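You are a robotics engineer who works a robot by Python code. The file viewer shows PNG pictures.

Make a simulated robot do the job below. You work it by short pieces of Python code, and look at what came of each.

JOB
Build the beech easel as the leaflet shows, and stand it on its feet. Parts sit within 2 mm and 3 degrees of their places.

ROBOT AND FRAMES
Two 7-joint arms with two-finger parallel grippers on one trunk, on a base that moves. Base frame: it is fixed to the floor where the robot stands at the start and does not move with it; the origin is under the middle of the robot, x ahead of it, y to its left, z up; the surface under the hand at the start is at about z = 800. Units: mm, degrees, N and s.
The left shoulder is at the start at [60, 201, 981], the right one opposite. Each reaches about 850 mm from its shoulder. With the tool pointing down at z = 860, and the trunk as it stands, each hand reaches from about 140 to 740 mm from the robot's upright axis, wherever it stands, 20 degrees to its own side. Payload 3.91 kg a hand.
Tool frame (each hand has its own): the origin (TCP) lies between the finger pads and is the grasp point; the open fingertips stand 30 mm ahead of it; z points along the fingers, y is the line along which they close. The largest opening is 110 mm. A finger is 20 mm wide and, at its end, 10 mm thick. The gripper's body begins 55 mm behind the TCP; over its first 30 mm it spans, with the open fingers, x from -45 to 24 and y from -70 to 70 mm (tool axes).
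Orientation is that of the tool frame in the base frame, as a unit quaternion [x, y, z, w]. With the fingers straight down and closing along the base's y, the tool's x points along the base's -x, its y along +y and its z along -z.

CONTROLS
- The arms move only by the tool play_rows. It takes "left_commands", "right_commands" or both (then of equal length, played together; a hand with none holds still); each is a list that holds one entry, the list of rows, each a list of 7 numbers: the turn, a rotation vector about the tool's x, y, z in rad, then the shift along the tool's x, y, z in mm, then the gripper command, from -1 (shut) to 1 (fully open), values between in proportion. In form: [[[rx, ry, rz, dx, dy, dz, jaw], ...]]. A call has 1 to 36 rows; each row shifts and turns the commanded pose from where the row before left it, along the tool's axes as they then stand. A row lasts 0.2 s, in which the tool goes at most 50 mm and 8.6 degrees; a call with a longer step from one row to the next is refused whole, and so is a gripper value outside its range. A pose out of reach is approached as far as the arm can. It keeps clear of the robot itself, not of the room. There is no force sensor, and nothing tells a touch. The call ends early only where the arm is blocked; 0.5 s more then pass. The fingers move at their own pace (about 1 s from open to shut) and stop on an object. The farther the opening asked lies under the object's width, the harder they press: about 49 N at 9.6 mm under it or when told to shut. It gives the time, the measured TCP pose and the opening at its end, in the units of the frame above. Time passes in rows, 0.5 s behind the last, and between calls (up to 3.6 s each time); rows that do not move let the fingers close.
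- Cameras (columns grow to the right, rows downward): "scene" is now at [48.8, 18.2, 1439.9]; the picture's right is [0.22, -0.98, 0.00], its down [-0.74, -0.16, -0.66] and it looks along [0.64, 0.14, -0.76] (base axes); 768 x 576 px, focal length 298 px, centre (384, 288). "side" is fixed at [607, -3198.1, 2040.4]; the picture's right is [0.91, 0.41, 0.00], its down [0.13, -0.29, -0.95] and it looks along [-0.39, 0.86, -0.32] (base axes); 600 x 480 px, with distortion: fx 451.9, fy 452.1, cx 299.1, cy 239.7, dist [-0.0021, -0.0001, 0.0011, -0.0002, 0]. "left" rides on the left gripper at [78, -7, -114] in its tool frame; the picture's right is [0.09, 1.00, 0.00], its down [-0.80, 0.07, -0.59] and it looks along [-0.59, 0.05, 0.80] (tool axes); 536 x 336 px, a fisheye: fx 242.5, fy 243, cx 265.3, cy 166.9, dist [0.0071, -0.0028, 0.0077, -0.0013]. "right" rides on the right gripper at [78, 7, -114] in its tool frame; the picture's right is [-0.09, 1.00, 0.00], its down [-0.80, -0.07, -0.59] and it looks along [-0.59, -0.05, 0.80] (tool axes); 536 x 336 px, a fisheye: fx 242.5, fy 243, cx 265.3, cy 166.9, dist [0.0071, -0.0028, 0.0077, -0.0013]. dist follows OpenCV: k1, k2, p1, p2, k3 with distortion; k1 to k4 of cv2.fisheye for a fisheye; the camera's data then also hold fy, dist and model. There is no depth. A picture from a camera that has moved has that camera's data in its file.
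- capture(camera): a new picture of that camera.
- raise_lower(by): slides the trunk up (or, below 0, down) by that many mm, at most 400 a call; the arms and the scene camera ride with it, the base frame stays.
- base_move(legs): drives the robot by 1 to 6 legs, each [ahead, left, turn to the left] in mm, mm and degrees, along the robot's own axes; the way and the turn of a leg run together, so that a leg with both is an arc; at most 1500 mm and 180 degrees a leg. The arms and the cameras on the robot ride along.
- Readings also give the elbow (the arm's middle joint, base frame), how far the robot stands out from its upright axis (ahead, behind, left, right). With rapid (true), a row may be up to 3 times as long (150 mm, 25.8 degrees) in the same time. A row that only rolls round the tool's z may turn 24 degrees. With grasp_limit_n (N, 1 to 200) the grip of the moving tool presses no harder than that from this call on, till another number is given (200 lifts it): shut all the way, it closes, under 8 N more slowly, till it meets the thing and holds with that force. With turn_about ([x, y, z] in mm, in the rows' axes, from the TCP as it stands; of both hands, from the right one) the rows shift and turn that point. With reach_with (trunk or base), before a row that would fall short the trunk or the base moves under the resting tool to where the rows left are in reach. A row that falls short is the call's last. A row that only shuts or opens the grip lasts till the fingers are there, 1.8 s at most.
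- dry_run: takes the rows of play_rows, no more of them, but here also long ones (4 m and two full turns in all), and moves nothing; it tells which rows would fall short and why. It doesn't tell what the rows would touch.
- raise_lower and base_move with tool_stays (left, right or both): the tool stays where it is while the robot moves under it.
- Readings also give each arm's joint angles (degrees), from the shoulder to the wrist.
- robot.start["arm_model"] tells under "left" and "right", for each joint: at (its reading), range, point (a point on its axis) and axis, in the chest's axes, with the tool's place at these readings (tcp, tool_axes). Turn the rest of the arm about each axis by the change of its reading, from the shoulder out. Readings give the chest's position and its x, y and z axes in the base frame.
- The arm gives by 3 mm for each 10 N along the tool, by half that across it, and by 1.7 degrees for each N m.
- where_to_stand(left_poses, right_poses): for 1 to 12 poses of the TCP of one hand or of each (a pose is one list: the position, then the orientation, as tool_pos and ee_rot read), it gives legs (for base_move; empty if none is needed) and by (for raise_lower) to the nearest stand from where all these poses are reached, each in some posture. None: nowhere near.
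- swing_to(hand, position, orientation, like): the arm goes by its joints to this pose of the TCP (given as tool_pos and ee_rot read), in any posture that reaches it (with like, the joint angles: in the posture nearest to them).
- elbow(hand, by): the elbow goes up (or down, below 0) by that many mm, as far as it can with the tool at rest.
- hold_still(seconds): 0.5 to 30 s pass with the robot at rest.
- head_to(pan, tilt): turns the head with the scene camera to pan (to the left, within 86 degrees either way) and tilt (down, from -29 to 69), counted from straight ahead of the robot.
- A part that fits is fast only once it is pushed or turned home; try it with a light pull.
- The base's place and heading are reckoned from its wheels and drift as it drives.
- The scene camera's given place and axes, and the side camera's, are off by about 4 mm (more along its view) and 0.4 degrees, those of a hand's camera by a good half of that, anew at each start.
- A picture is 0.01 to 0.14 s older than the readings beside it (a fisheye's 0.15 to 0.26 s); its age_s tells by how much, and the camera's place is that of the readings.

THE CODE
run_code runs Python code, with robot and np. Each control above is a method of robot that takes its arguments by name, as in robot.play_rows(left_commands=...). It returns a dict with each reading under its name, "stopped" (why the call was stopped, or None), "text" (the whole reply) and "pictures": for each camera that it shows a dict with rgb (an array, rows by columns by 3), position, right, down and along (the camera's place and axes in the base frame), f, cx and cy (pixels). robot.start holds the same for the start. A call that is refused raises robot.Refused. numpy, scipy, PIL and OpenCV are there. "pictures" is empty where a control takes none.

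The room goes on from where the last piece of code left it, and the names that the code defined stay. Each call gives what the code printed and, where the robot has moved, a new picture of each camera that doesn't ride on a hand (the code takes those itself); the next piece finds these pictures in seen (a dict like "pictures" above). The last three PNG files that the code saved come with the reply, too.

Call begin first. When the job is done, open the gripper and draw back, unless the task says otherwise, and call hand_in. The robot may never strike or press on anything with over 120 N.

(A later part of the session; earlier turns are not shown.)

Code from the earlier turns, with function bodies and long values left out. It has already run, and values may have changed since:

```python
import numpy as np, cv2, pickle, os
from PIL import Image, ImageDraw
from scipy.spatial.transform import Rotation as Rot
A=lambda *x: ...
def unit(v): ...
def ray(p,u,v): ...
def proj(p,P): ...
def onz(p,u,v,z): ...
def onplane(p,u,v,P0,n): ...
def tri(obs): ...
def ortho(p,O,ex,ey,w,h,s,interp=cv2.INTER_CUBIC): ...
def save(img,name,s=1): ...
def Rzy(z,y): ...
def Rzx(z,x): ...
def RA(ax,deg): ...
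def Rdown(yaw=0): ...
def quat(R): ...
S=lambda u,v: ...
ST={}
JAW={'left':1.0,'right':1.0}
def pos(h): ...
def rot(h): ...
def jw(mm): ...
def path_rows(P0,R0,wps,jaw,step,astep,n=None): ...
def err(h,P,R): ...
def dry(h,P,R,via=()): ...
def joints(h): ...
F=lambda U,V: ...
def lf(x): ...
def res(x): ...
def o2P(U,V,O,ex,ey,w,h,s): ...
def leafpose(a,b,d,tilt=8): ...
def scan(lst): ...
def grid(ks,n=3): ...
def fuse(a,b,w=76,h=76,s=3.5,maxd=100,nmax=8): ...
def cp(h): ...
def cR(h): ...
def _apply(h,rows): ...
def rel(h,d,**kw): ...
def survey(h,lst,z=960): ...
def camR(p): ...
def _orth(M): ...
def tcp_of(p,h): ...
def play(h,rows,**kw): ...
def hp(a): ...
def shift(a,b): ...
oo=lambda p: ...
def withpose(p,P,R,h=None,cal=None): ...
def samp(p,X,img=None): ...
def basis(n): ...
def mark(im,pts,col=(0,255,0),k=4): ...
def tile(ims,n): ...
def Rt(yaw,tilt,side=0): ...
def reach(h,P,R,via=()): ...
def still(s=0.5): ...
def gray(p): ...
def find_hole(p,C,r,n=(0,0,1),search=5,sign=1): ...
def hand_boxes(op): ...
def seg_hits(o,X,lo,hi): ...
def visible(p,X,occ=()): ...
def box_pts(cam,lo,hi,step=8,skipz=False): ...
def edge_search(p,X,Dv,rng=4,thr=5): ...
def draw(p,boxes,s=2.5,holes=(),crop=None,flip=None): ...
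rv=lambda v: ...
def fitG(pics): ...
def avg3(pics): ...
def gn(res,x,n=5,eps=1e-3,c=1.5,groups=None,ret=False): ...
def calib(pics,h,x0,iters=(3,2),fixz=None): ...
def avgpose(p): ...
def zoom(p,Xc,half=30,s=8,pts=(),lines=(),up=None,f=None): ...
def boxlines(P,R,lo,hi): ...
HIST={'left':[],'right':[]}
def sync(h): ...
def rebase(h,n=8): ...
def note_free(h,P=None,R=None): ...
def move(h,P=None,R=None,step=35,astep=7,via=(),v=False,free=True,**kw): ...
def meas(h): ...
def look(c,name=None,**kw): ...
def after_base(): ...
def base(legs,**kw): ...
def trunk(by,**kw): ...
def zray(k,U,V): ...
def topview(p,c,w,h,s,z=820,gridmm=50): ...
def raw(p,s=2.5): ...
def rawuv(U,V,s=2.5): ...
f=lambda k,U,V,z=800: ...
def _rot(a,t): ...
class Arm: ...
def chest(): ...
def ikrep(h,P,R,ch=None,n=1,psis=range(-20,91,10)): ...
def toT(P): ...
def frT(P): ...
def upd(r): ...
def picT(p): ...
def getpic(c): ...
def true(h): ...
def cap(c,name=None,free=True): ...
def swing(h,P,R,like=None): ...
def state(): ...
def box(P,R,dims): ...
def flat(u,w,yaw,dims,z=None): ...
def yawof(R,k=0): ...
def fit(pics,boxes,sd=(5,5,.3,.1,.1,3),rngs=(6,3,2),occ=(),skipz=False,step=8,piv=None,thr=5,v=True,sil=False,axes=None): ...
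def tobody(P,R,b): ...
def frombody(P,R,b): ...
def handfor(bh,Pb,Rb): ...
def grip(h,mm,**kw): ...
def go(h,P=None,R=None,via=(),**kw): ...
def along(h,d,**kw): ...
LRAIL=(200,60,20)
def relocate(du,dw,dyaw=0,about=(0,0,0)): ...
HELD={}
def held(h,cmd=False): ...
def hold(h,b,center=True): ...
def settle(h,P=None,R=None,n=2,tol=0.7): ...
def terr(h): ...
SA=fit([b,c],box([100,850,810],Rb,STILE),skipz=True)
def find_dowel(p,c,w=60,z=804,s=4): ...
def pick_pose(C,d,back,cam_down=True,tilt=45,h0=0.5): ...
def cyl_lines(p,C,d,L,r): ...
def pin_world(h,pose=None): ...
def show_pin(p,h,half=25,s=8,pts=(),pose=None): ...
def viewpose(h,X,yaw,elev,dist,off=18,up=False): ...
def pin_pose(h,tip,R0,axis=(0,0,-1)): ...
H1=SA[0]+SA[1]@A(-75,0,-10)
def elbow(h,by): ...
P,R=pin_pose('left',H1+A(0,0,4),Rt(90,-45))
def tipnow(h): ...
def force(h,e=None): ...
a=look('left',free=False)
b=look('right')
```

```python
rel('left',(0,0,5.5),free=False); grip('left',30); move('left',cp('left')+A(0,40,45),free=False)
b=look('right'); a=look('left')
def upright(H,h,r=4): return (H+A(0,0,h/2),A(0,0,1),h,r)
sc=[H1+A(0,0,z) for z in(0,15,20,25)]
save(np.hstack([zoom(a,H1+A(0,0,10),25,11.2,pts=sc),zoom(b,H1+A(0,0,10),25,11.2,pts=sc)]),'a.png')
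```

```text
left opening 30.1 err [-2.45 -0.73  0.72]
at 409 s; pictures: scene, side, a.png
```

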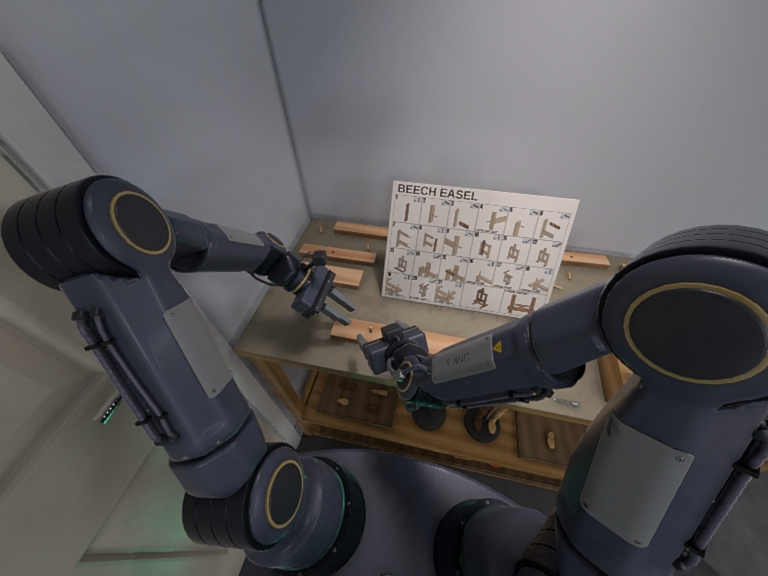

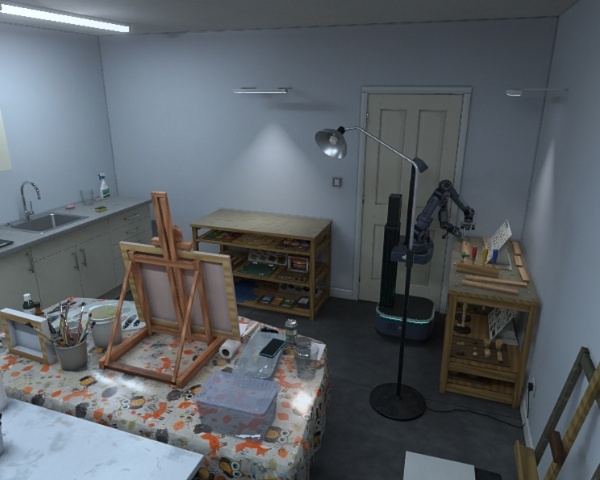

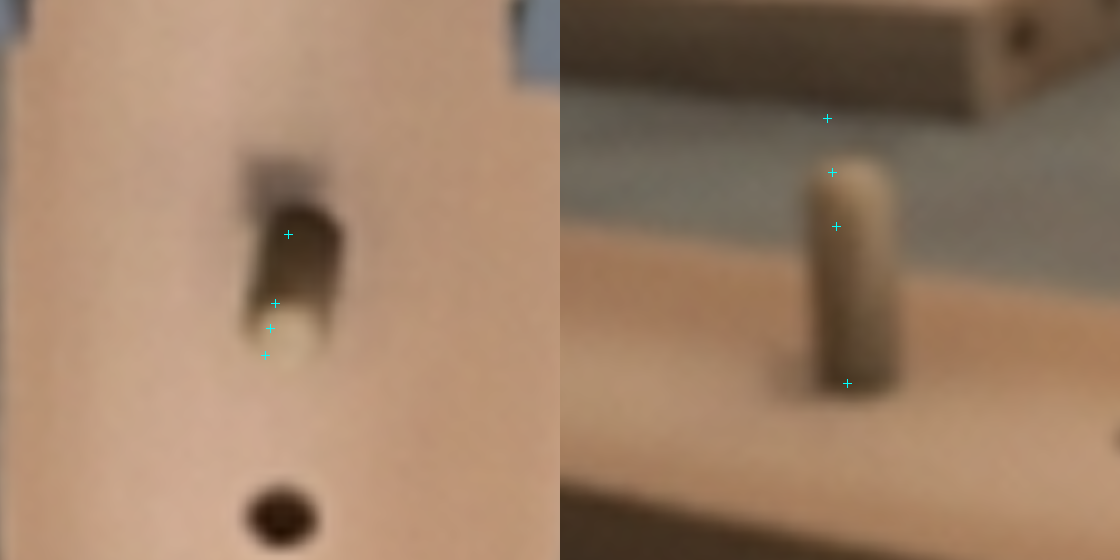

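```python
def fingertip(h):
    P,R=meas(h); return P+R[:,2]*30
def press(h,n,step,fmax,base_z,dirn=(0,0,-1),e0=0):
    dirn=A(dirn); out=[]
    for i in range(n):
        play(h,path_rows(cp(h),cR(h),[(cp(h)+dirn*step,cR(h))],JAW[h],20,5)); still(); P,R=meas(h); e=P-cp(h); f=-force(h,e)@dirn
        out.append((round(float(-(P+R[:,2]*30)@dirn-base_z),1),round(float(f))))
        if f>fmax: break
    print('tip over face, force:',out); return out
move('right',cp('right')+A(-50,-90,30))
grip('left',0); go('left',H1+A(0.6,0,30+50),Rt(0,0)); go('left',H1+A(0.6,0,30+24),step=10); print(settle('left'))
press('left',14,2,65,820)
rel('left',(0,0,40),free=False); a=look('left'); b=look('right')
save(np.hstack([zoom(a,H1+A(0,0,10),25,11.2,pts=sc),zoom(b,H1+A(0,0,10),25,11.2,pts=sc)]),'a.png')
```

```text
left opening 0.0 err [-1.01  1.29  0.02]
(array([-0.08,  1.5 , -0.29]), array([ 0.16,  0.09, -0.29]))
tip over face, force: [(22.1, 0), (20.0, 0), (20.1, 7), (20.0, 13), (20.0, 19), (19.9, 26), (19.0, 29), (17.6, 32), (17.4, 38), (17.4, 44), (17.4, 51), (17.4, 57), (17.4, 64), (17.4, 71)]
at 435 s; pictures: scene, side, a.png
```

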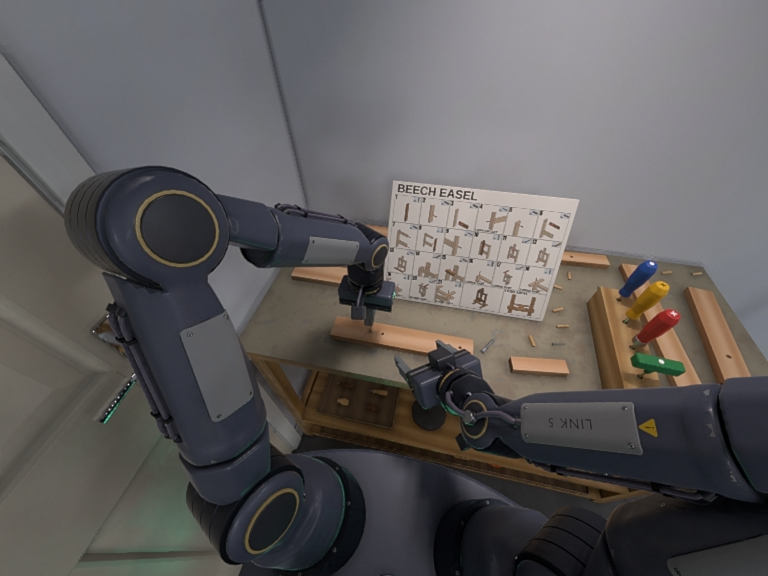

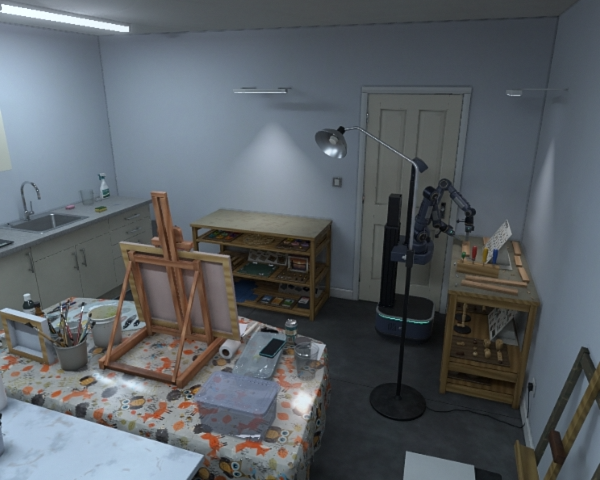

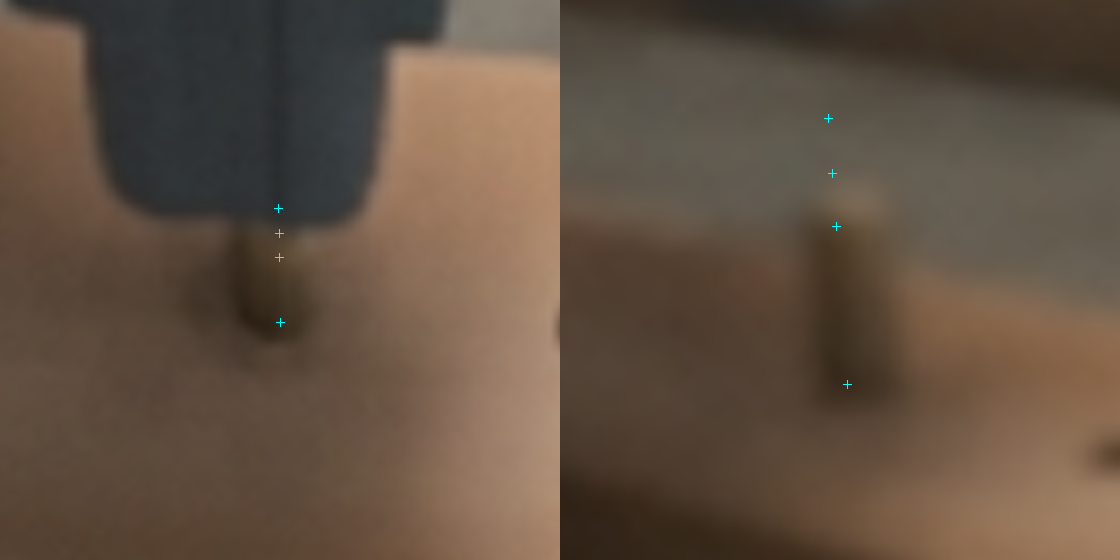

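```python
go('left',[200,1060,960],Rt(0,0)); grip('left',90); go('left',[270,1094,920],Rt(0,0)); a=look('left')
go('left',[269,1100,920],Rt(-90,0)); b=look('left'); state()
LR=fit([a,b],flat(269,1094,90,LRAIL),skipz=True)
save(np.vstack([draw(a,[LR],2),draw(b,[LR],2)]),'a.png')
def pick_flat(h,b,off=0,yaw=None,z=832.5,op=None,lift=50):
    """straight-down grip across the box's y (its x is the length)"""
    ya=yawof(b[1]); 
    if yaw is None: yaw=yawof(cR(h))+180
    ya=ya+180*round((yaw-ya)/180); R=Rt(ya,0); P=b[0]+b[1][:,0]*off; P[2]=z
    if op: grip(h,op)
    go(h,P+A(0,0,35),R); settle(h); go(h,P,R,step=12); settle(h,P,R,n=1,tol=1.2); grip(h,0); hold(h,b)
    rel(h,(0,0,lift),step=15)
pick_flat('left',LR,0,-90,op=85)
```

```text
left opening 89.5 err [0.92 1.36 2.5 ]
left cmd [ 270. 1094.  920.] err [ 2.47  1.61 -2.5 ] [-0.1   0.35  0.11] open 89.5
left [ 268.41 1099.96  918.4 ] z [ 0.  0. -1.] x [-0.  1.  0.] op 89.5 q [ 10.3  43.2   9.2  60.6 -27.1  76.7 -87.2] el [ -39.01 1113.49 1195.6 ]
right [ -1.09 791.3  927.  ] z [ 0.67  0.46 -0.58] x [-0.48 -0.33 -0.81] op 79.4 q [ -41.1   15.3    3.9  148.6 -142.9   31.6  141.6] el [-195.99  528.29 1304.5 ]
robot [-319.33  789.17    0.2 ] chest z 980.4 t 443.9
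fit d [-0.84  0.64 -1.42  0.03  0.05  0.11] n 99 med px 0.16 sd [0.07 0.16 0.21 0.1  0.1  0.06] -> P [ 268.16 1094.64  808.58] yaw 90.11
left opening 84.5 err [-0.3  -0.16 -1.4 ]
left opening 59.4 err [ 1.08 -0.47  1.3 ]
in hand [ 0.1   0.   24.69] y was -0.36
at 454 s; pictures: scene, side, a.png
```

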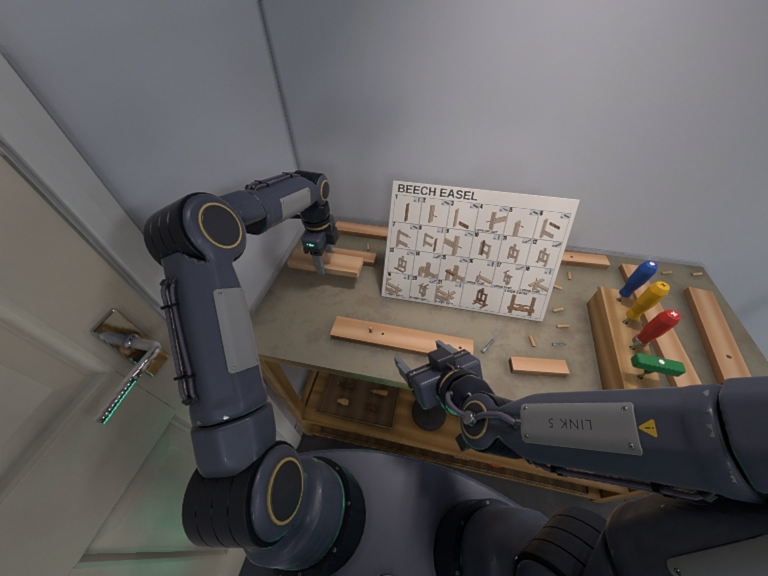

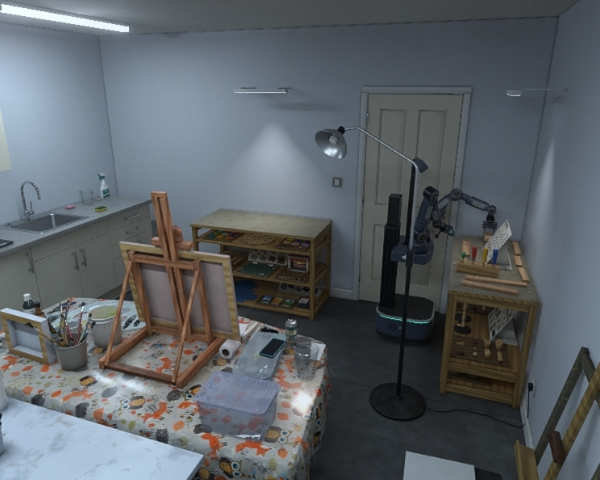

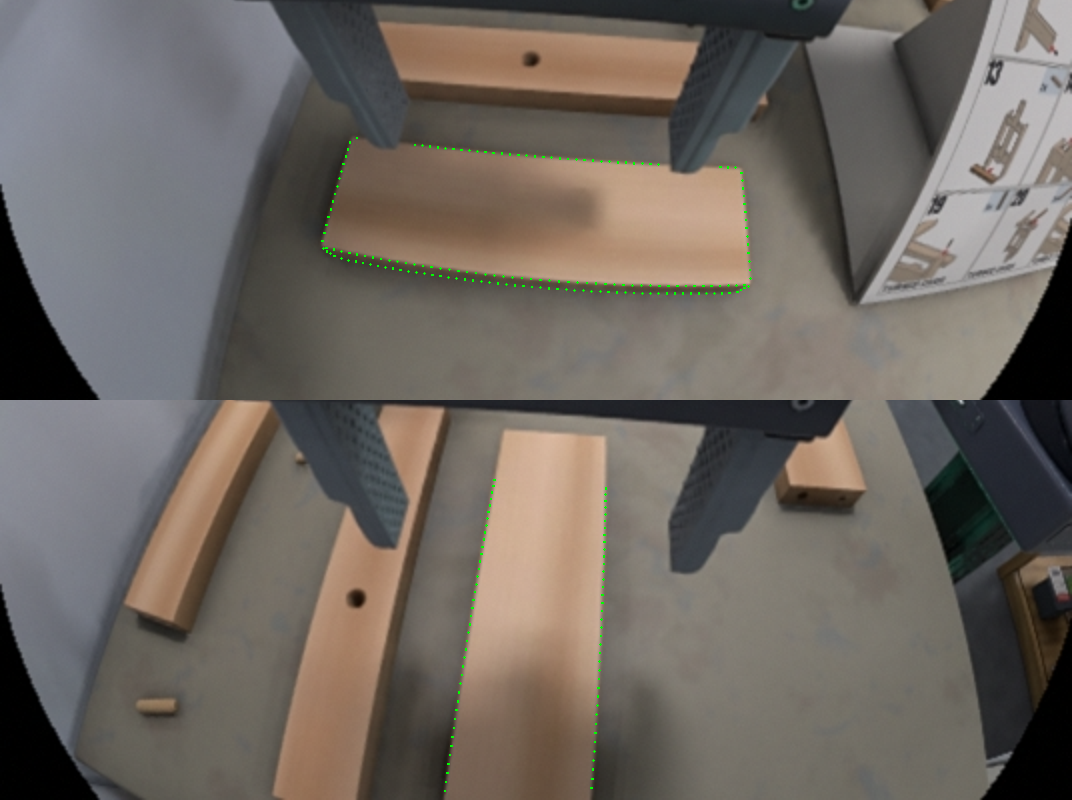

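```python
go('right',[0,640,1020],Rt(20,10)); go('right',[100,700,1050],Rt(90,60))
go('left',[130,1050,950],Rt(-90,0)); go('left',[100,900,1010],Rt(-90,45)); state()
b=look('right'); bb=held('left'); print(bb[0],bb[1])
E=bb[0]-bb[1][:,0]*100
save(raw(b),'a.png')
save(np.hstack([ortho(b,E,-bb[1][:,1],-bb[1][:,2],80,40,8),ortho(b,bb[0]-bb[1][:,2]*9,-bb[1][:,1],bb[1][:,0],80,40,8)]),'b.png')
```

```text
left [ 101.27  897.67 1009.7 ] z [-0.   -0.7  -0.71] x [-0.    0.71 -0.7 ] op 59.4 q [ 17.1  15.9  22.8 102.4  21.   62.4 -94.7] el [-175.15 1128.4  1276.1 ]
right [ 101.15  699.72 1049.4 ] z [-0.    0.87 -0.5 ] x [-0.   -0.5  -0.87] op 79.4 q [ -32.6   18.3  -40.4  102.4   53.    77.8 -115.9] el [-171.95  530.23 1303.2 ]
robot [-319.33  789.17    0.2 ] chest z 979.7 t 462.8
[100.56 881.44 992.53] [[-0.   -1.    0.  ]
 [ 0.71 -0.    0.7 ]
 [-0.7   0.    0.71]]
at 463 s; pictures: scene, side, a.png, b.png
```

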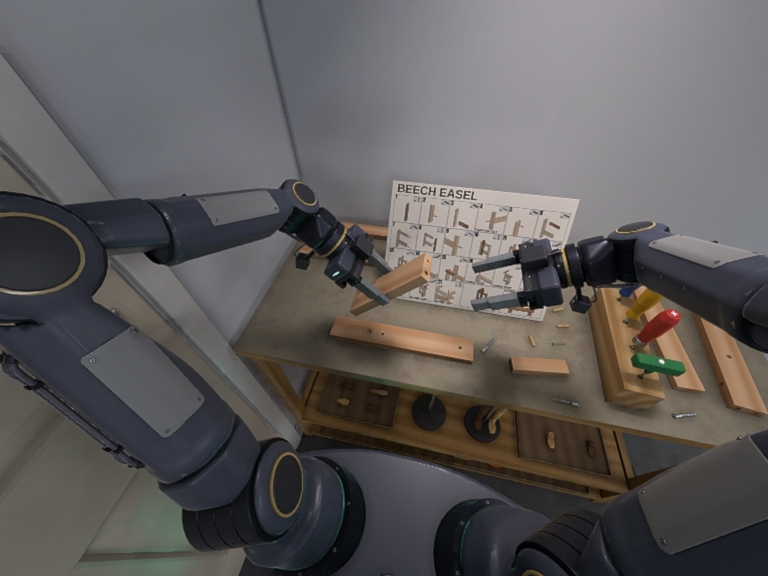

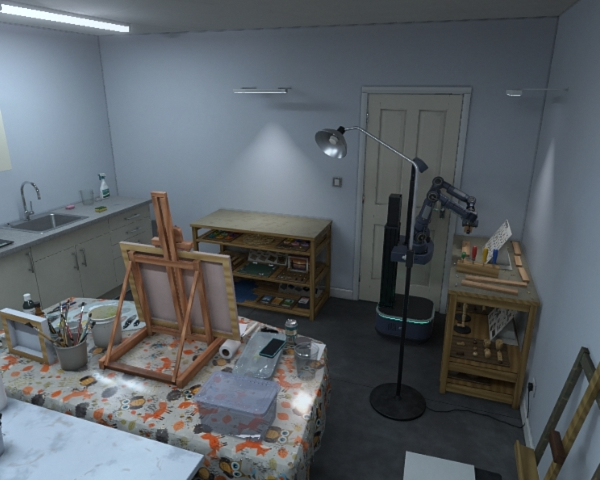

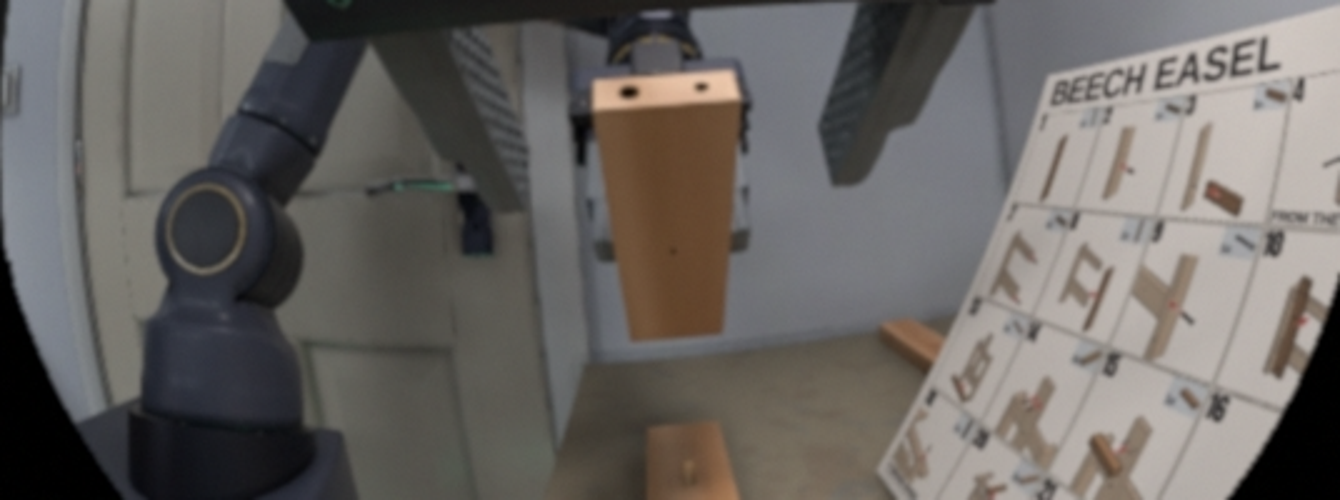

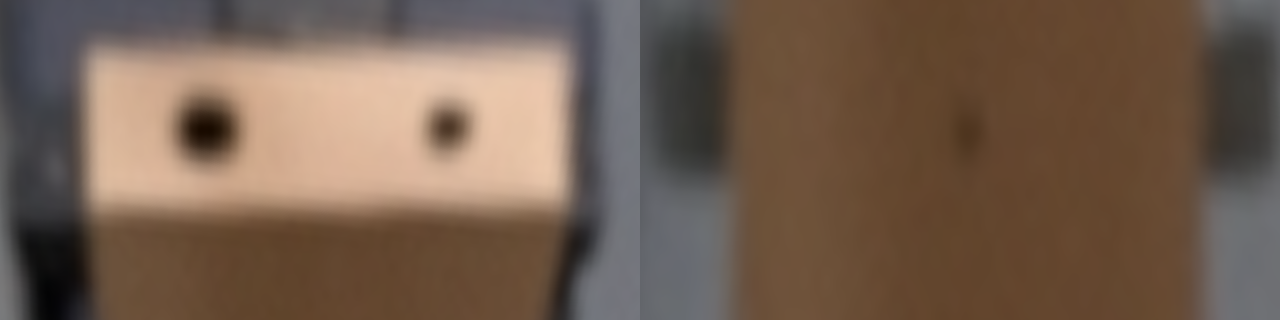

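```python
HELD['left'][0][2]=23.3
go('right',[0,600,1060],Rt(40,10))
def place_flat(h,Pb,Rb,op=None,lift=70,press=1.2,above=30):
    P,R=handfor(HELD[h],Pb,Rb)
    go(h,P+A(0,0,above),R); settle(h,n=1); go(h,P+A(0,0,-press),R,step=8,free=False); still(); b=held(h); print('placed',b[0],terr(h)[0])
    grip(h,op or min(110,ST[h+'_opening']+22)); rel(h,(0,0,lift),free=False); b[0][2]=Pb[2]; return b
go('left',[120,1050,950],Rt(-45,0))
LR=place_flat('left',[130,1110,810],RA([0,0,1],180),op=85)
a=look('left'); LR=fit([a],flat(130,1110,180,LRAIL),sd=(3,3,.05,.05,.05,2),skipz=True); save(draw(a,[LR],2),'a.png')
d=-LR[1][:,0]; P,R=pick_pose(LR[0]+d*5,d,0,h0=1.0); print(P,ikrep('left',P,R,n=2),reach('left',P,R)); state()
```

```text
placed [ 129.09 1110.74  809.62] [-0.86  0.71  0.82]
left opening 85.5 err [-0.75  0.19  0.9 ]
fit d [ 0.07  0.39 -0.01 -0.   -0.01  0.18] n 35 med px 0.30 sd [3.   0.09 0.05 0.05 0.05 0.11] -> P [ 130.07 1110.39  809.99] yaw -179.82
[ 120.92 1110.36  829.28] l m21 psi-20 [-28  42 -66 131 -50 -43  38] el[ -65  977 1254] | l m21 psi-20 [ -28   42  -66  131  130   43 -142] el[ -65  977 1254] (True, 'every row is in reach')
left [ 127.53 1109.64  903.2 ] z [-0.  0. -1.] x [-1. -0.  0.] op 85.5 q [  4.9  21.7  -6.2  97.6 -20.6  58.8   0.2] el [-139.18 1108.28 1271.5 ]
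right [   0.77  599.11 1061.9 ] z [ 0.14  0.11 -0.98] x [-0.75 -0.63 -0.17] op 79.4 q [-47.8 -10.3 -23.3 110.9 -20.4  77.8 -12.5] el [-306.76  430.74 1276.5 ]
robot [-319.33  789.17    0.2 ] chest z 980.9 t 476.1
at 476 s; pictures: scene, side, a.png
```

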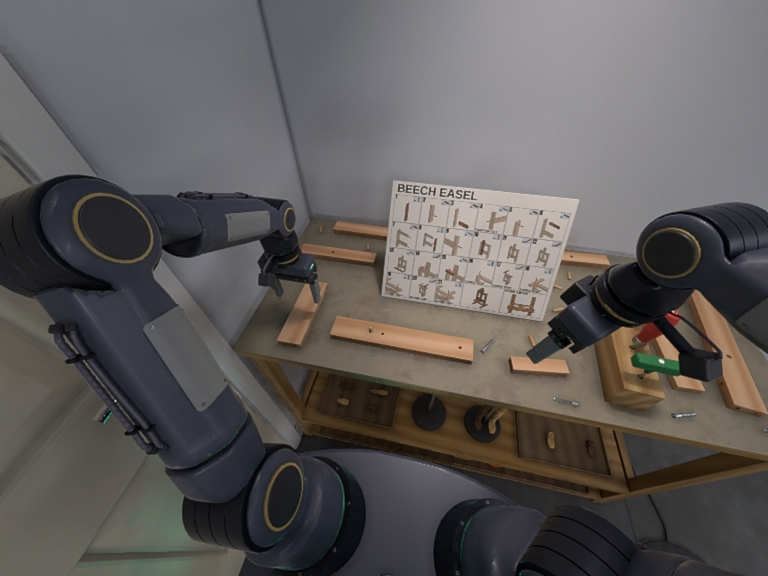

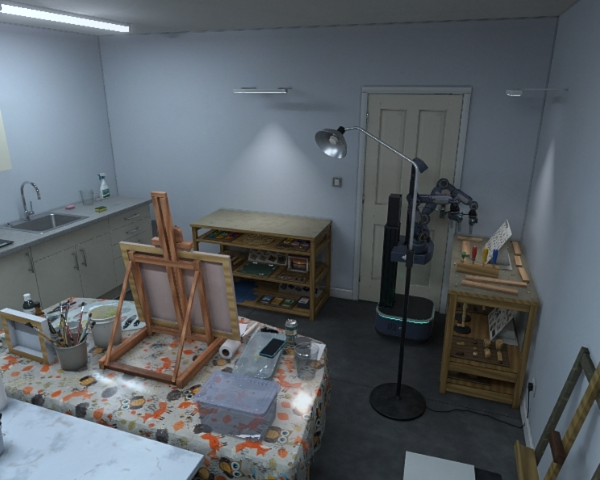

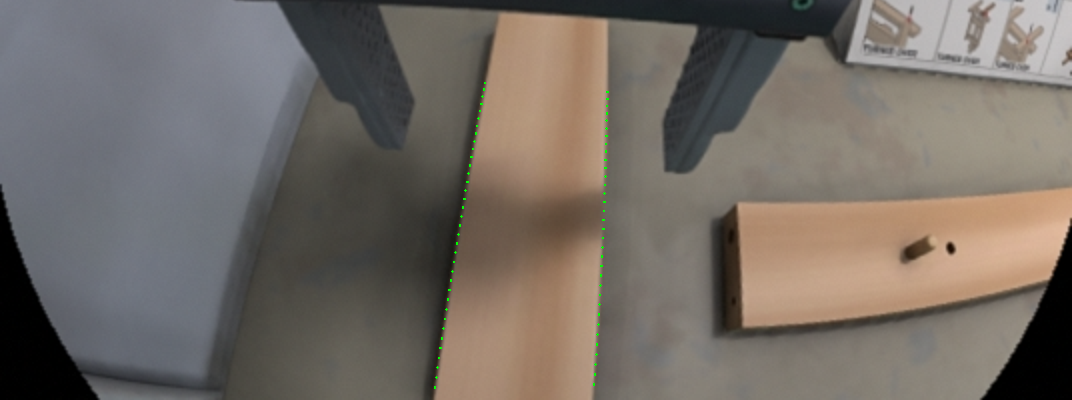

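```python
src14=r'''
def elbow(h,by,v=True):
    P,R=cp(h),cR(h); r=upd(robot.elbow(hand=h,by=float(by))); still(); sync(h)
    if v: print(h,'elbow',ST[h+'_elbow'])
def interp(P0,R0,P1,R1,t): return P0+(P1-P0)*t,R0@Rot.from_rotvec(Rot.from_matrix(R0.T@R1).as_rotvec()*t).as_matrix()
WALL=1150
def ggo(h,P=None,R=None,seg=60,aseg=15,**kw):
    """like go, in short pieces, keeping the elbow off the left wall"""
    P=cp(h) if P is None else A(P); R=cR(h) if R is None else R
    ok,t=reach(h,P,R)
    if not ok: raise RuntimeError('not in reach: '+t)
    P0,R0=cp(h),cR(h); n=int(np.ceil(max(np.linalg.norm(P-P0)/seg,np.degrees(Rot.from_matrix(R0.T@R).magnitude())/aseg,1)))
    for i in range(1,n+1):
        move(h,*interp(P0,R0,P,R,i/n),astep=7.6,**kw)
        if ST[h+'_elbow'][1]>WALL: elbow(h,50)
def roll(h,deg,step=15,**kw):
    n=int(np.ceil(abs(deg)/step)); r=play(h,[[0,0,float(np.radians(deg/n)),0,0,0,JAW[h]]]*n,**kw)
    if r['stopped']: raise RuntimeError('roll stopped')
    return r
def rolls(h):
    l=[x for x in ST['text'].split('\n') if x.startswith(h+' joints allow')]; return l
'''
open('h14.py','w').write(src14); exec(src14)
elbow('left',40)
ggo('left',P+A(0,0,45),R); settle('left'); state(); a=look('left')
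LR=fit([a],LR,sd=(3,3,.05,.05,.05,1),skipz=True)
P,R=pick_pose(LR[0]+d*5,-LR[1][:,0],0,h0=1.0)
go('left',P,R,step=10); print(settle('left',P,R,n=1,tol=1.2)); grip('left',0); hold('left',LR)
rel('left',(0,0,40),step=15); ggo('left',[110,1000,1020]); state(); print(rolls('left'))
```

```text
left elbow [-135.54 1095.14 1276.1 ]
left cmd [ 124.09 1109.98  888.77] err [ 2.36  2.36 -1.07] [-0.18 -0.01 -0.05] open 85.5
left [ 121.62 1108.52  874.3 ] z [ 0.7   0.   -0.71] x [-0.71 -0.   -0.7 ] op 85.5 q [  6.3  13.3 -17.2 130.8 -24.4 -13.   -3.3] el [-187.17 1112.73 1287.8 ]
right [   0.77  599.11 1061.9 ] z [ 0.14  0.11 -0.98] x [-0.75 -0.63 -0.17] op 79.4 q [-47.8 -10.2 -23.4 110.9 -20.4  77.7 -12.6] el [-304.86  435.5  1277.5 ]
robot [-319.33  789.17    0.2 ] chest z 981.2 t 483.5
fit d [ 1.04  0.15 -0.41 -0.01 -0.01 -0.08] n 50 med px 0.21 sd [0.72 0.06 0.11 0.05 0.05 0.07] -> P [ 131.11 1110.54  809.57] yaw -179.91
(array([-0.44, -0.68, -1.25]), array([ 0.03, -0.19, -0.09]))
left opening 59.7 err [-0.43  0.6  -0.98]
in hand [ 6.78  0.   19.64] y was -0.91
left [ 108.87  999.8  1020.5 ] z [ 0.71 -0.   -0.7 ] x [-0.71 -0.   -0.71] op 59.7 q [-103.2   31.1 -111.   126.6   40.5   20.6  -38.8] el [-303.4   926.83 1310.5 ]
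right [  -0.31  599.39 1061.3 ] z [ 0.14  0.11 -0.98] x [-0.75 -0.63 -0.17] op 79.4 q [-47.8 -10.3 -23.3 111.  -20.4  77.7 -12.5] el [-305.74  433.36 1278.7 ]
robot [-319.33  789.17    0.2 ] chest z 979.3 t 493.4
["left joints allow a turn about the tool's z of: [200.0, -240.0]"]
at 493 s; pictures: scene, side
```

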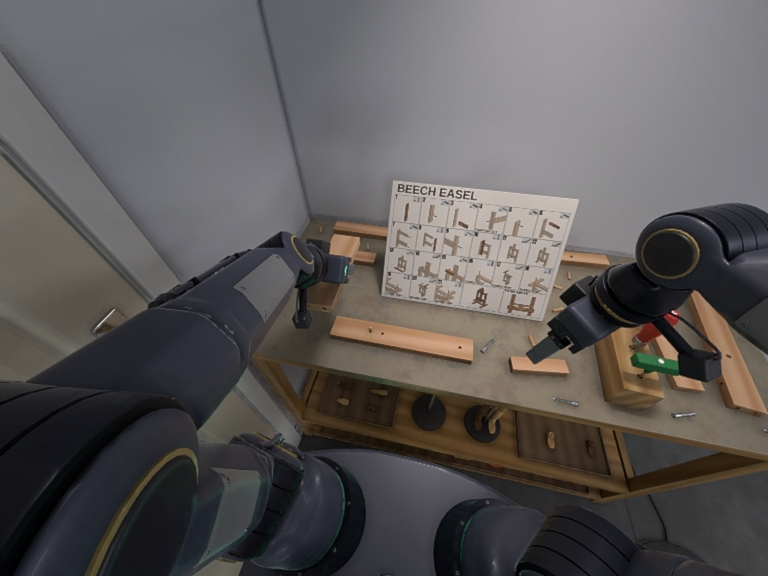

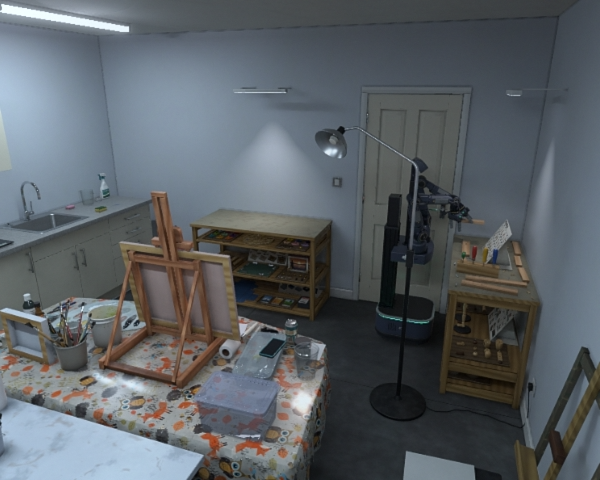

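```python
roll('left',-180); b=held('left'); print(b[0],b[1]); 
def stile_pt(S,x,y=0,z=-10): return S[0]+S[1]@A(x,y,z)
def lrail_on(S): 
    R=np.stack([-S[1][:,2],-S[1][:,0],np.cross(-S[1][:,2],-S[1][:,0])],1); return stile_pt(S,-60,0,-110),R
Pb,Rb=lrail_on(SA); print(Pb,Rb)
P,R=handfor(HELD['left'],Pb,Rb)
ggo('left',P+A(0,0,60),R); go('left',P+A(0,0,26),R,step=12); print(settle('left')); state()
a=look('left'); bb=held('left')
SA2=fit([a],SA,sd=(2,2,.05,.05,.05,1),skipz=True,occ=[bb]); b2=fit([a],frombody(a['P'],a['R'],HELD['left']),sd=(1,1,1,.5,.5,.5),rngs=(3,2),thr=3)
save(draw(a,[SA2,b2]),'a.png')
```

```text
[ 127.89 1000.66 1010.63] [[-0.01 -0.   -1.  ]
 [-0.    1.   -0.  ]
 [ 1.    0.   -0.01]]
[ 99.84 909.98 920.15] [[-0.  0. -1.]
 [-0.  1.  0.]
 [ 1.  0. -0.]]
(array([-0.63, -0.62,  0.97]), array([0.07, 0.31, 0.16]))
left [ 80.59 908.51 956.3 ] z [ 0.7   0.   -0.72] x [0.72 0.   0.7 ] op 59.7 q [ -92.5   84.8 -110.4  135.1   94.1   57.6  122. ] el [-277.69  685.41 1124.7 ]
right [  -0.96  597.54 1062.2 ] z [ 0.14  0.11 -0.99] x [-0.75 -0.63 -0.17] op 79.4 q [-47.7 -10.3 -23.3 111.1 -20.4  77.6 -12.5] el [-302.42  432.29 1277.2 ]
robot [-319.33  789.17    0.2 ] chest z 980.8 t 502.4
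fit d [ 0.31  0.35 -0.    0.    0.   -0.07] n 25 med px 0.07 sd [0.16 0.37 0.05 0.05 0.05 0.08] -> P [100.16 850.38 810.12] yaw -90.12
fit d [ 0.56 -0.58 -1.44  0.04 -0.08  0.12] n 39 med px 0.11 sd [0.12 0.1  0.1  0.07 0.09 0.16] -> P [ 99.91 909.02 945.25] yaw -31.53
at 503 s; pictures: scene, side, a.png
```

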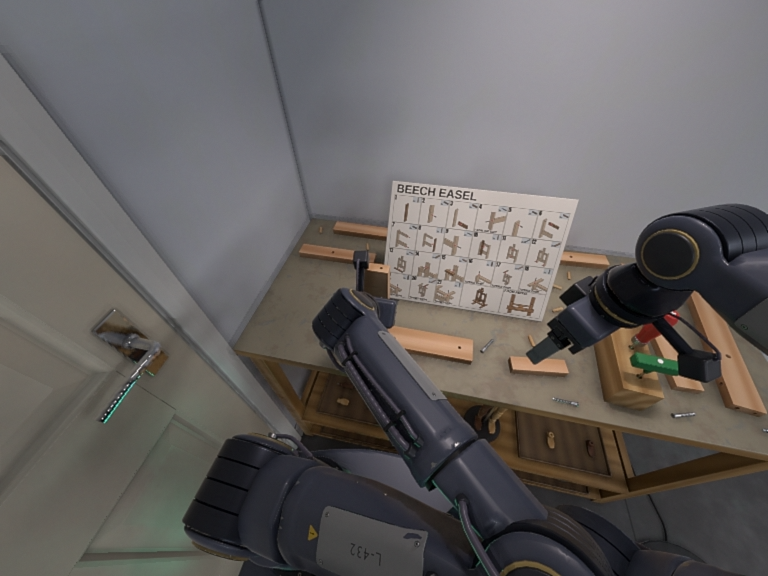

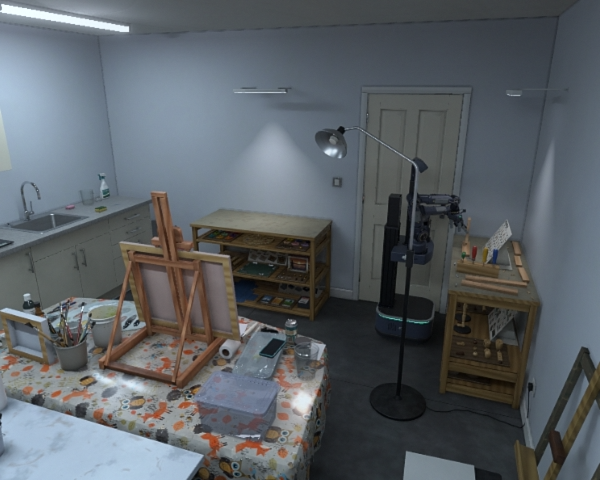

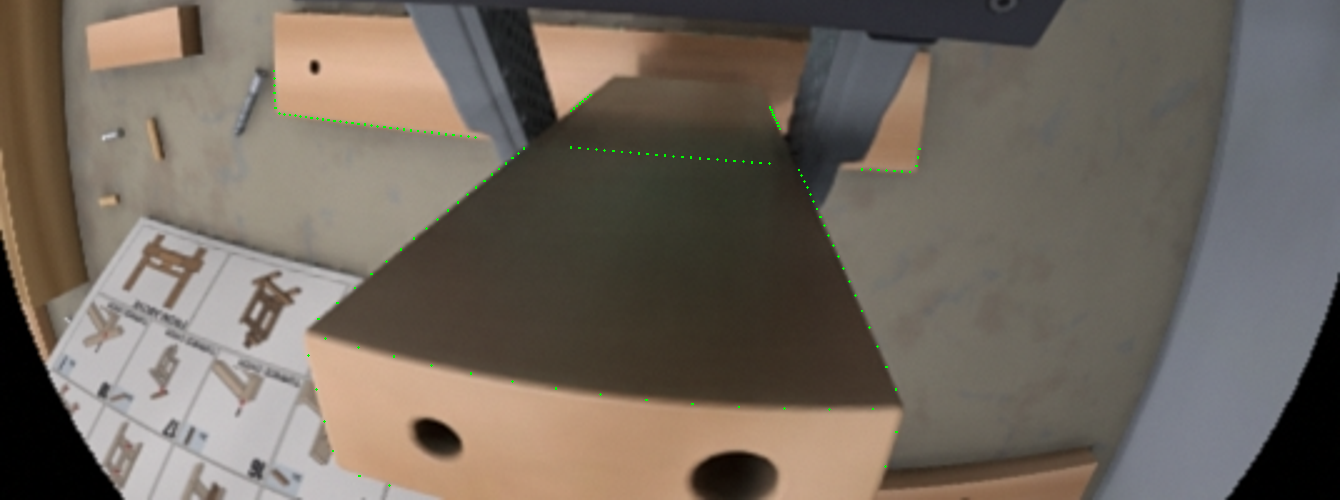

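```python
src15=r'''
def hand_boxes(op):
    o=op/2
    return [(A(-11.5,o-1,-12),A(11.5,o+11.5,31.5)),(A(-11.5,-o-11.5,-12),A(11.5,-o+1,31.5)),(A(-12,o-1,-60),A(12,o+18,1)),(A(-12,-o-18,-60),A(12,-o+1,1)),(A(-47,-72,-140),A(25.5,72,-54))]
def handocc(h):
    P,R=meas(h); return [(P,R,lo,hi) for lo,hi in hand_boxes(ST[h+'_opening'])]
def draw(p,boxes,s=2.5,holes=(),crop=None,flip=None):
    im=Image.fromarray(p['rgb']); im=im.resize((int(im.width*s),int(im.height*s)),Image.BICUBIC); d=ImageDraw.Draw(im)
    for k,(P,R,lo,hi) in enumerate(boxes):
        E=box_pts(R.T@(p['position']-P),A(lo),A(hi),4)
        if len(E)==0: continue
        X=E[:,:3]@R.T+P; X=X[visible(p,X,[[b[0],b[1],b[2]+.3,b[3]-.3] for j,b in enumerate(boxes) if j!=k])]
        for u,v in (proj(p,X)+.5)*s: d.ellipse([u-.8,v-.8,u+.8,v+.8],fill=(0,255,0))
    for C in holes:
        u,v=(proj(p,A(C))+.5)*s; d.line([u-4,v,u+4,v],fill=(0,255,255)); d.line([u,v-4,u,v+4],fill=(0,255,255))
    a=np.array(im)
    if p.get('model')=='fisheye':
        a=a[:int(200*s)]
        if flip is not False: a=a[::-1,::-1]
    if crop: a=a[int(crop[1]*s):int(crop[3]*s),int(crop[0]*s):int(crop[2]*s)]
    return a
def rotdiff(R,R0): return np.degrees(Rot.from_matrix(R@R0.T).as_rotvec())
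def bpt(b,*x): return b[0]+b[1]@A(*x)
'''
open('h15.py','w').write(src15); exec(src15)
def check_lr(a):
    bb=frombody(a['P'],a['R'],HELD['left'])
    S2=fit([a],SA,sd=(2,2,.05,.05,.05,1),skipz=True,occ=[bb],step=5); b2=fit([a],bb,sd=(1,1,1,.5,.5,.5),rngs=(3,2),thr=3,step=4)
    off=bpt(b2,-100,15,0)-stile_pt(S2,-75); print('hole - dowel foot',off,'rot',rotdiff(b2[1],lrail_on(S2)[1])); return S2,b2,off
S2,b2,off=check_lr(a); HELD['left']=tobody(a['P'],a['R'],b2)
save(draw(a,[S2,b2],4,crop=(100,0,400,100)),'a.png')
```

```text
fit d [ 0.31  0.35 -0.01  0.01  0.   -0.08] n 44 med px 0.07 sd [0.16 0.2  0.05 0.05 0.05 0.08] -> P [100.16 850.38 810.12] yaw -90.13
fit d [ 0.37 -0.44 -1.5   0.16  0.04  0.22] n 113 med px 0.14 sd [0.05 0.06 0.07 0.04 0.03 0.12] -> P [ 99.73 909.17 945.19] yaw -37.65
hole - dowel foot [-1.24 -0.77 25.1 ] rot [0.21 0.35 0.46]
at 503 s; pictures: a.png
```

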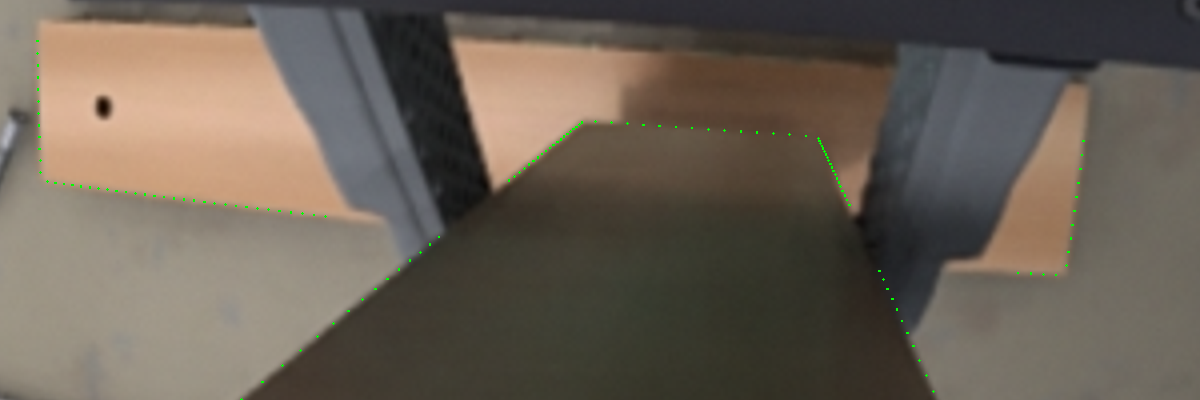

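```python
def nudge(h,d=(0,0,0),r=(0,0,0),about=None,step=10):
    P,R=cp(h),cR(h); Rm=rv(A(r)); ab=P if about is None else A(about)
    res=play(h,path_rows(P,R,[(ab+Rm@(P-ab)+A(d),Rm@R)],JAW[h],step,4))
    if res['stopped']: raise RuntimeError('stopped')
    still()
nudge('left',(1.2,0.8,-3),(-.2,-.35,-.45),about=bpt(b2,-100,15,0))
a=look('left',free=False); S2,b2,off=check_lr(a)
nudge('left',(-off[0]*.8,-off[1]*.8,-2)); a=look('left',free=False); S2,b2,off=check_lr(a); print(terr('left'))
```

```text
fit d [-0.18  0.99  0.01 -0.01 -0.   -0.2 ] n 44 med px 0.07 sd [0.16 0.2  0.05 0.05 0.05 0.08] -> P [ 99.67 851.01 810.13] yaw -90.25
fit d [ 0.11 -0.14  0.02 -0.11 -0.07 -0.05] n 112 med px 0.13 sd [0.05 0.05 0.07 0.04 0.04 0.12] -> P [ 99.82 910.69 943.03] yaw 137.63
hole - dowel foot [ 0.21 -0.59 22.84] rot [-0.17 -0.14 -0.08]
fit d [ 0.01 -0.24  0.02 -0.03 -0.   -0.15] n 44 med px 0.13 sd [0.16 0.21 0.05 0.05 0.05 0.08] -> P [ 99.86 849.78 810.15] yaw -90.20
fit d [ 0.11 -0.12  0.02 -0.1  -0.06 -0.05] n 113 med px 0.13 sd [0.05 0.05 0.07 0.04 0.04 0.12] -> P [100.2  910.03 941.33] yaw 127.06
hole - dowel foot [ 0.43 -0.12 21.13] rot [-0.21 -0.13 -0.09]
(array([-0.39, -0.99,  1.68]), array([-0.09,  0.25,  0.03]))
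at 506 s; pictures: scene, side
```

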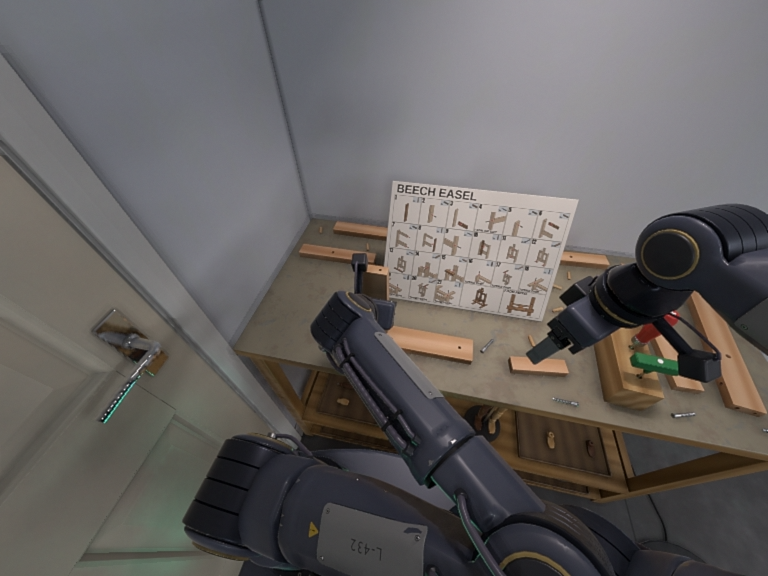

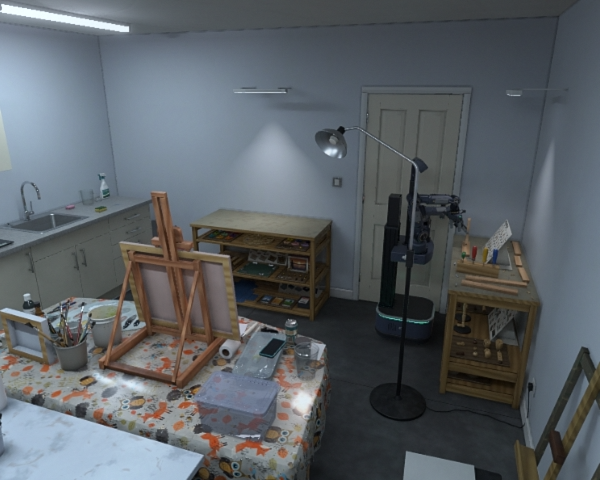

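```python
src16=r'''
def push(h,X,dirn,depth,fmax,step=2.0,gap0=0,nmax=40,stall=3,v=True):
    """push the point X (riding with the tool) along dirn by up to depth; the give of the arm is fed forward"""
    dirn=unit(dirn); P0,R0=cp(h),cR(h); Pm0,Rm0=meas(h); xt=Rm0.T@(A(X)-Pm0); arm=R0@xt
    Ct=R0@np.diag([.15,.15,.3])@R0.T
    def defl(F):
        th=1.7*np.cross(arm,F*dirn)/1000; dT=Ct@(F*dirn); return dT,th,(dT+np.cross(np.radians(th),arm))@dirn
    c=defl(1.)[2]; s=0; got=0; F=0; log=[]; hist=[]
    for i in range(nmax):
        s+=step; Fn=max(0,F+(step/c*0.5 if F>6 else 0)); dT,th,ax=defl(Fn)
        Pc=P0+dirn*(s-ax)+dT; Rc=rv(th)@R0
        r=play(h,path_rows(cp(h),cR(h),[(Pc,Rc)],JAW[h],20,4)); still()
        Pm,Rm=meas(h); D=Pm+Rm@xt-A(X); got=D@dirn; F=max(0,(s-got)/c); lat=D-dirn*got
        log.append('%.1f:%dN'%(gap0-got if gap0 else got,F)); hist.append((got,F))
        if r['stopped'] or F>fmax or got>=depth: break
    if v: print('push',' '.join(log),'| lat',lat,'rot',rotdiff(Rm,Rm0))
    PUSH.update(P0=P0,R0=R0,dirn=dirn,got=got,F=F)
    return got,F
PUSH={}
def relax(h,keep=0.5):
    play(h,path_rows(cp(h),cR(h),[(PUSH['P0']+PUSH['dirn']*(PUSH['got']+keep),PUSH['R0'])],JAW[h],5,4)); still()
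'''
open('h16.py','w').write(src16); exec(src16)
HELD['left']=tobody(a['P'],a['R'],b2)
nudge('left',(-.3,0,0))
push('left',bpt(held('left'),-100,15,0),(0,0,-1),14,36,gap0=21.1)
a=look('left',free=False); S2,b2,off=check_lr(a); save(draw(a,[S2,b2],4,crop=(100,0,400,100)),'a.png')
```

```text
push 18.9:0N 16.6:0N 15.6:1N 14.0:3N 13.7:10N 11.9:11N 11.6:18N 10.4:21N 9.3:25N 8.4:30N 6.8:31N | lat [-1.2  -1.46  0.  ] rot [0.04 0.42 0.07]
fit d [-0.34  0.21  0.   -0.   -0.   -0.03] n 55 med px 0.07 sd [0.11 0.18 0.05 0.05 0.05 0.06] -> P [ 99.51 850.24 810.13] yaw -90.08
fit d [-0.03 -0.05  0.11  0.17  0.    0.07] n 115 med px 0.14 sd [0.05 0.05 0.07 0.04 0.03 0.12] -> P [100.47 910.16 926.23] yaw -17.38
hole - dowel foot [0.54 0.04 6.09] rot [ 0.04  0.24 -0.04]
at 518 s; pictures: scene, side, a.png
```

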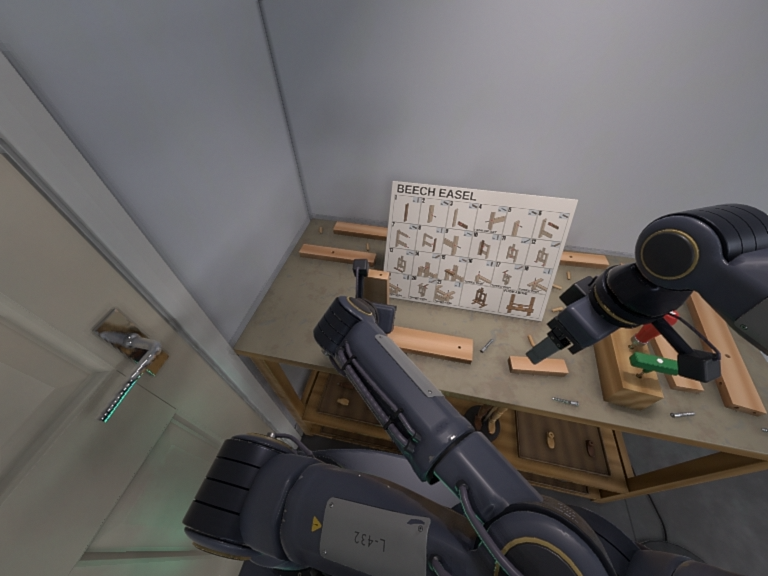

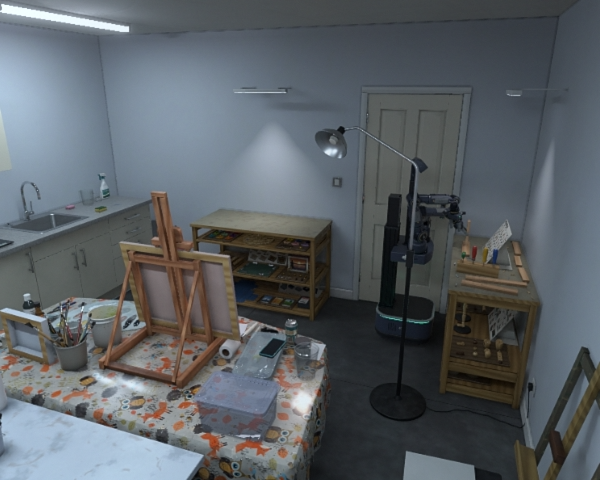

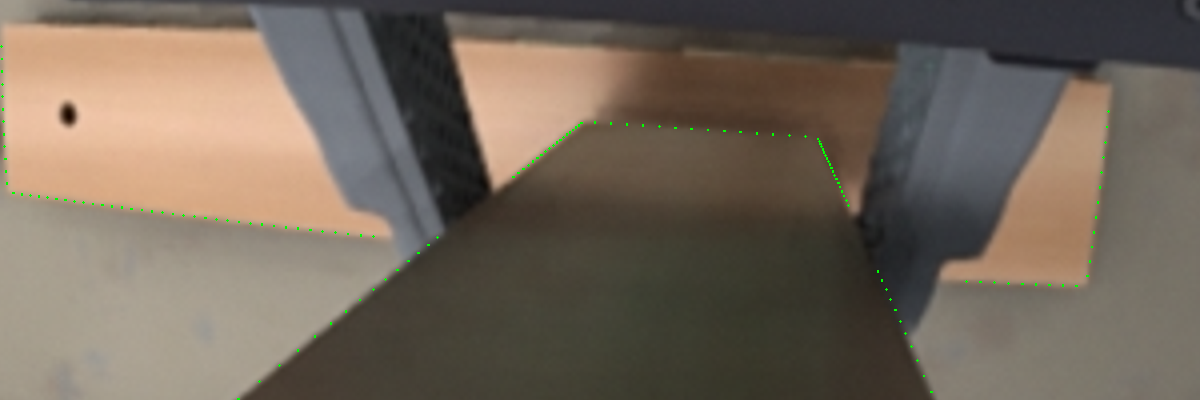

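```python
relax('left',0); b=held('left'); g=bpt(b,-100,15,0)[2]-820; print(g)
push('left',bpt(b,-100,15,0),(0,0,-1),9,58,gap0=g)
a=look('left',free=False); S2,b2,off=check_lr(a); save(draw(a,[S2,b2],4,crop=(100,0,400,100)),'a.png')
relax('left',0); print(terr('left'))
```

```text
5.727359238848862
push 5.8:8N 5.2:14N 5.6:24N 7.6:40N 4.8:37N 4.7:45N 3.2:47N 2.9:54N 0.3:51N 0.0:59N | lat [ 0.35 -1.22  0.  ] rot [-0.27  0.23 -0.03]
fit d [ 0.35 -0.2   0.   -0.01  0.   -0.11] n 57 med px 0.06 sd [0.11 0.18 0.05 0.05 0.05 0.05] -> P [100.2  849.83 810.13] yaw -90.16
fit d [-0.02 -0.07  0.28  0.45 -0.02  0.07] n 114 med px 0.11 sd [0.05 0.05 0.07 0.04 0.03 0.12] -> P [101.25 909.89 920.44] yaw -0.39
hole - dowel foot [0.68 0.07 0.28] rot [-0.02  0.17 -0.11]
(array([-0.59, -0.59,  0.33]), array([-0.04,  0.18, -0.06]))
at 530 s; pictures: scene, side, a.png
```

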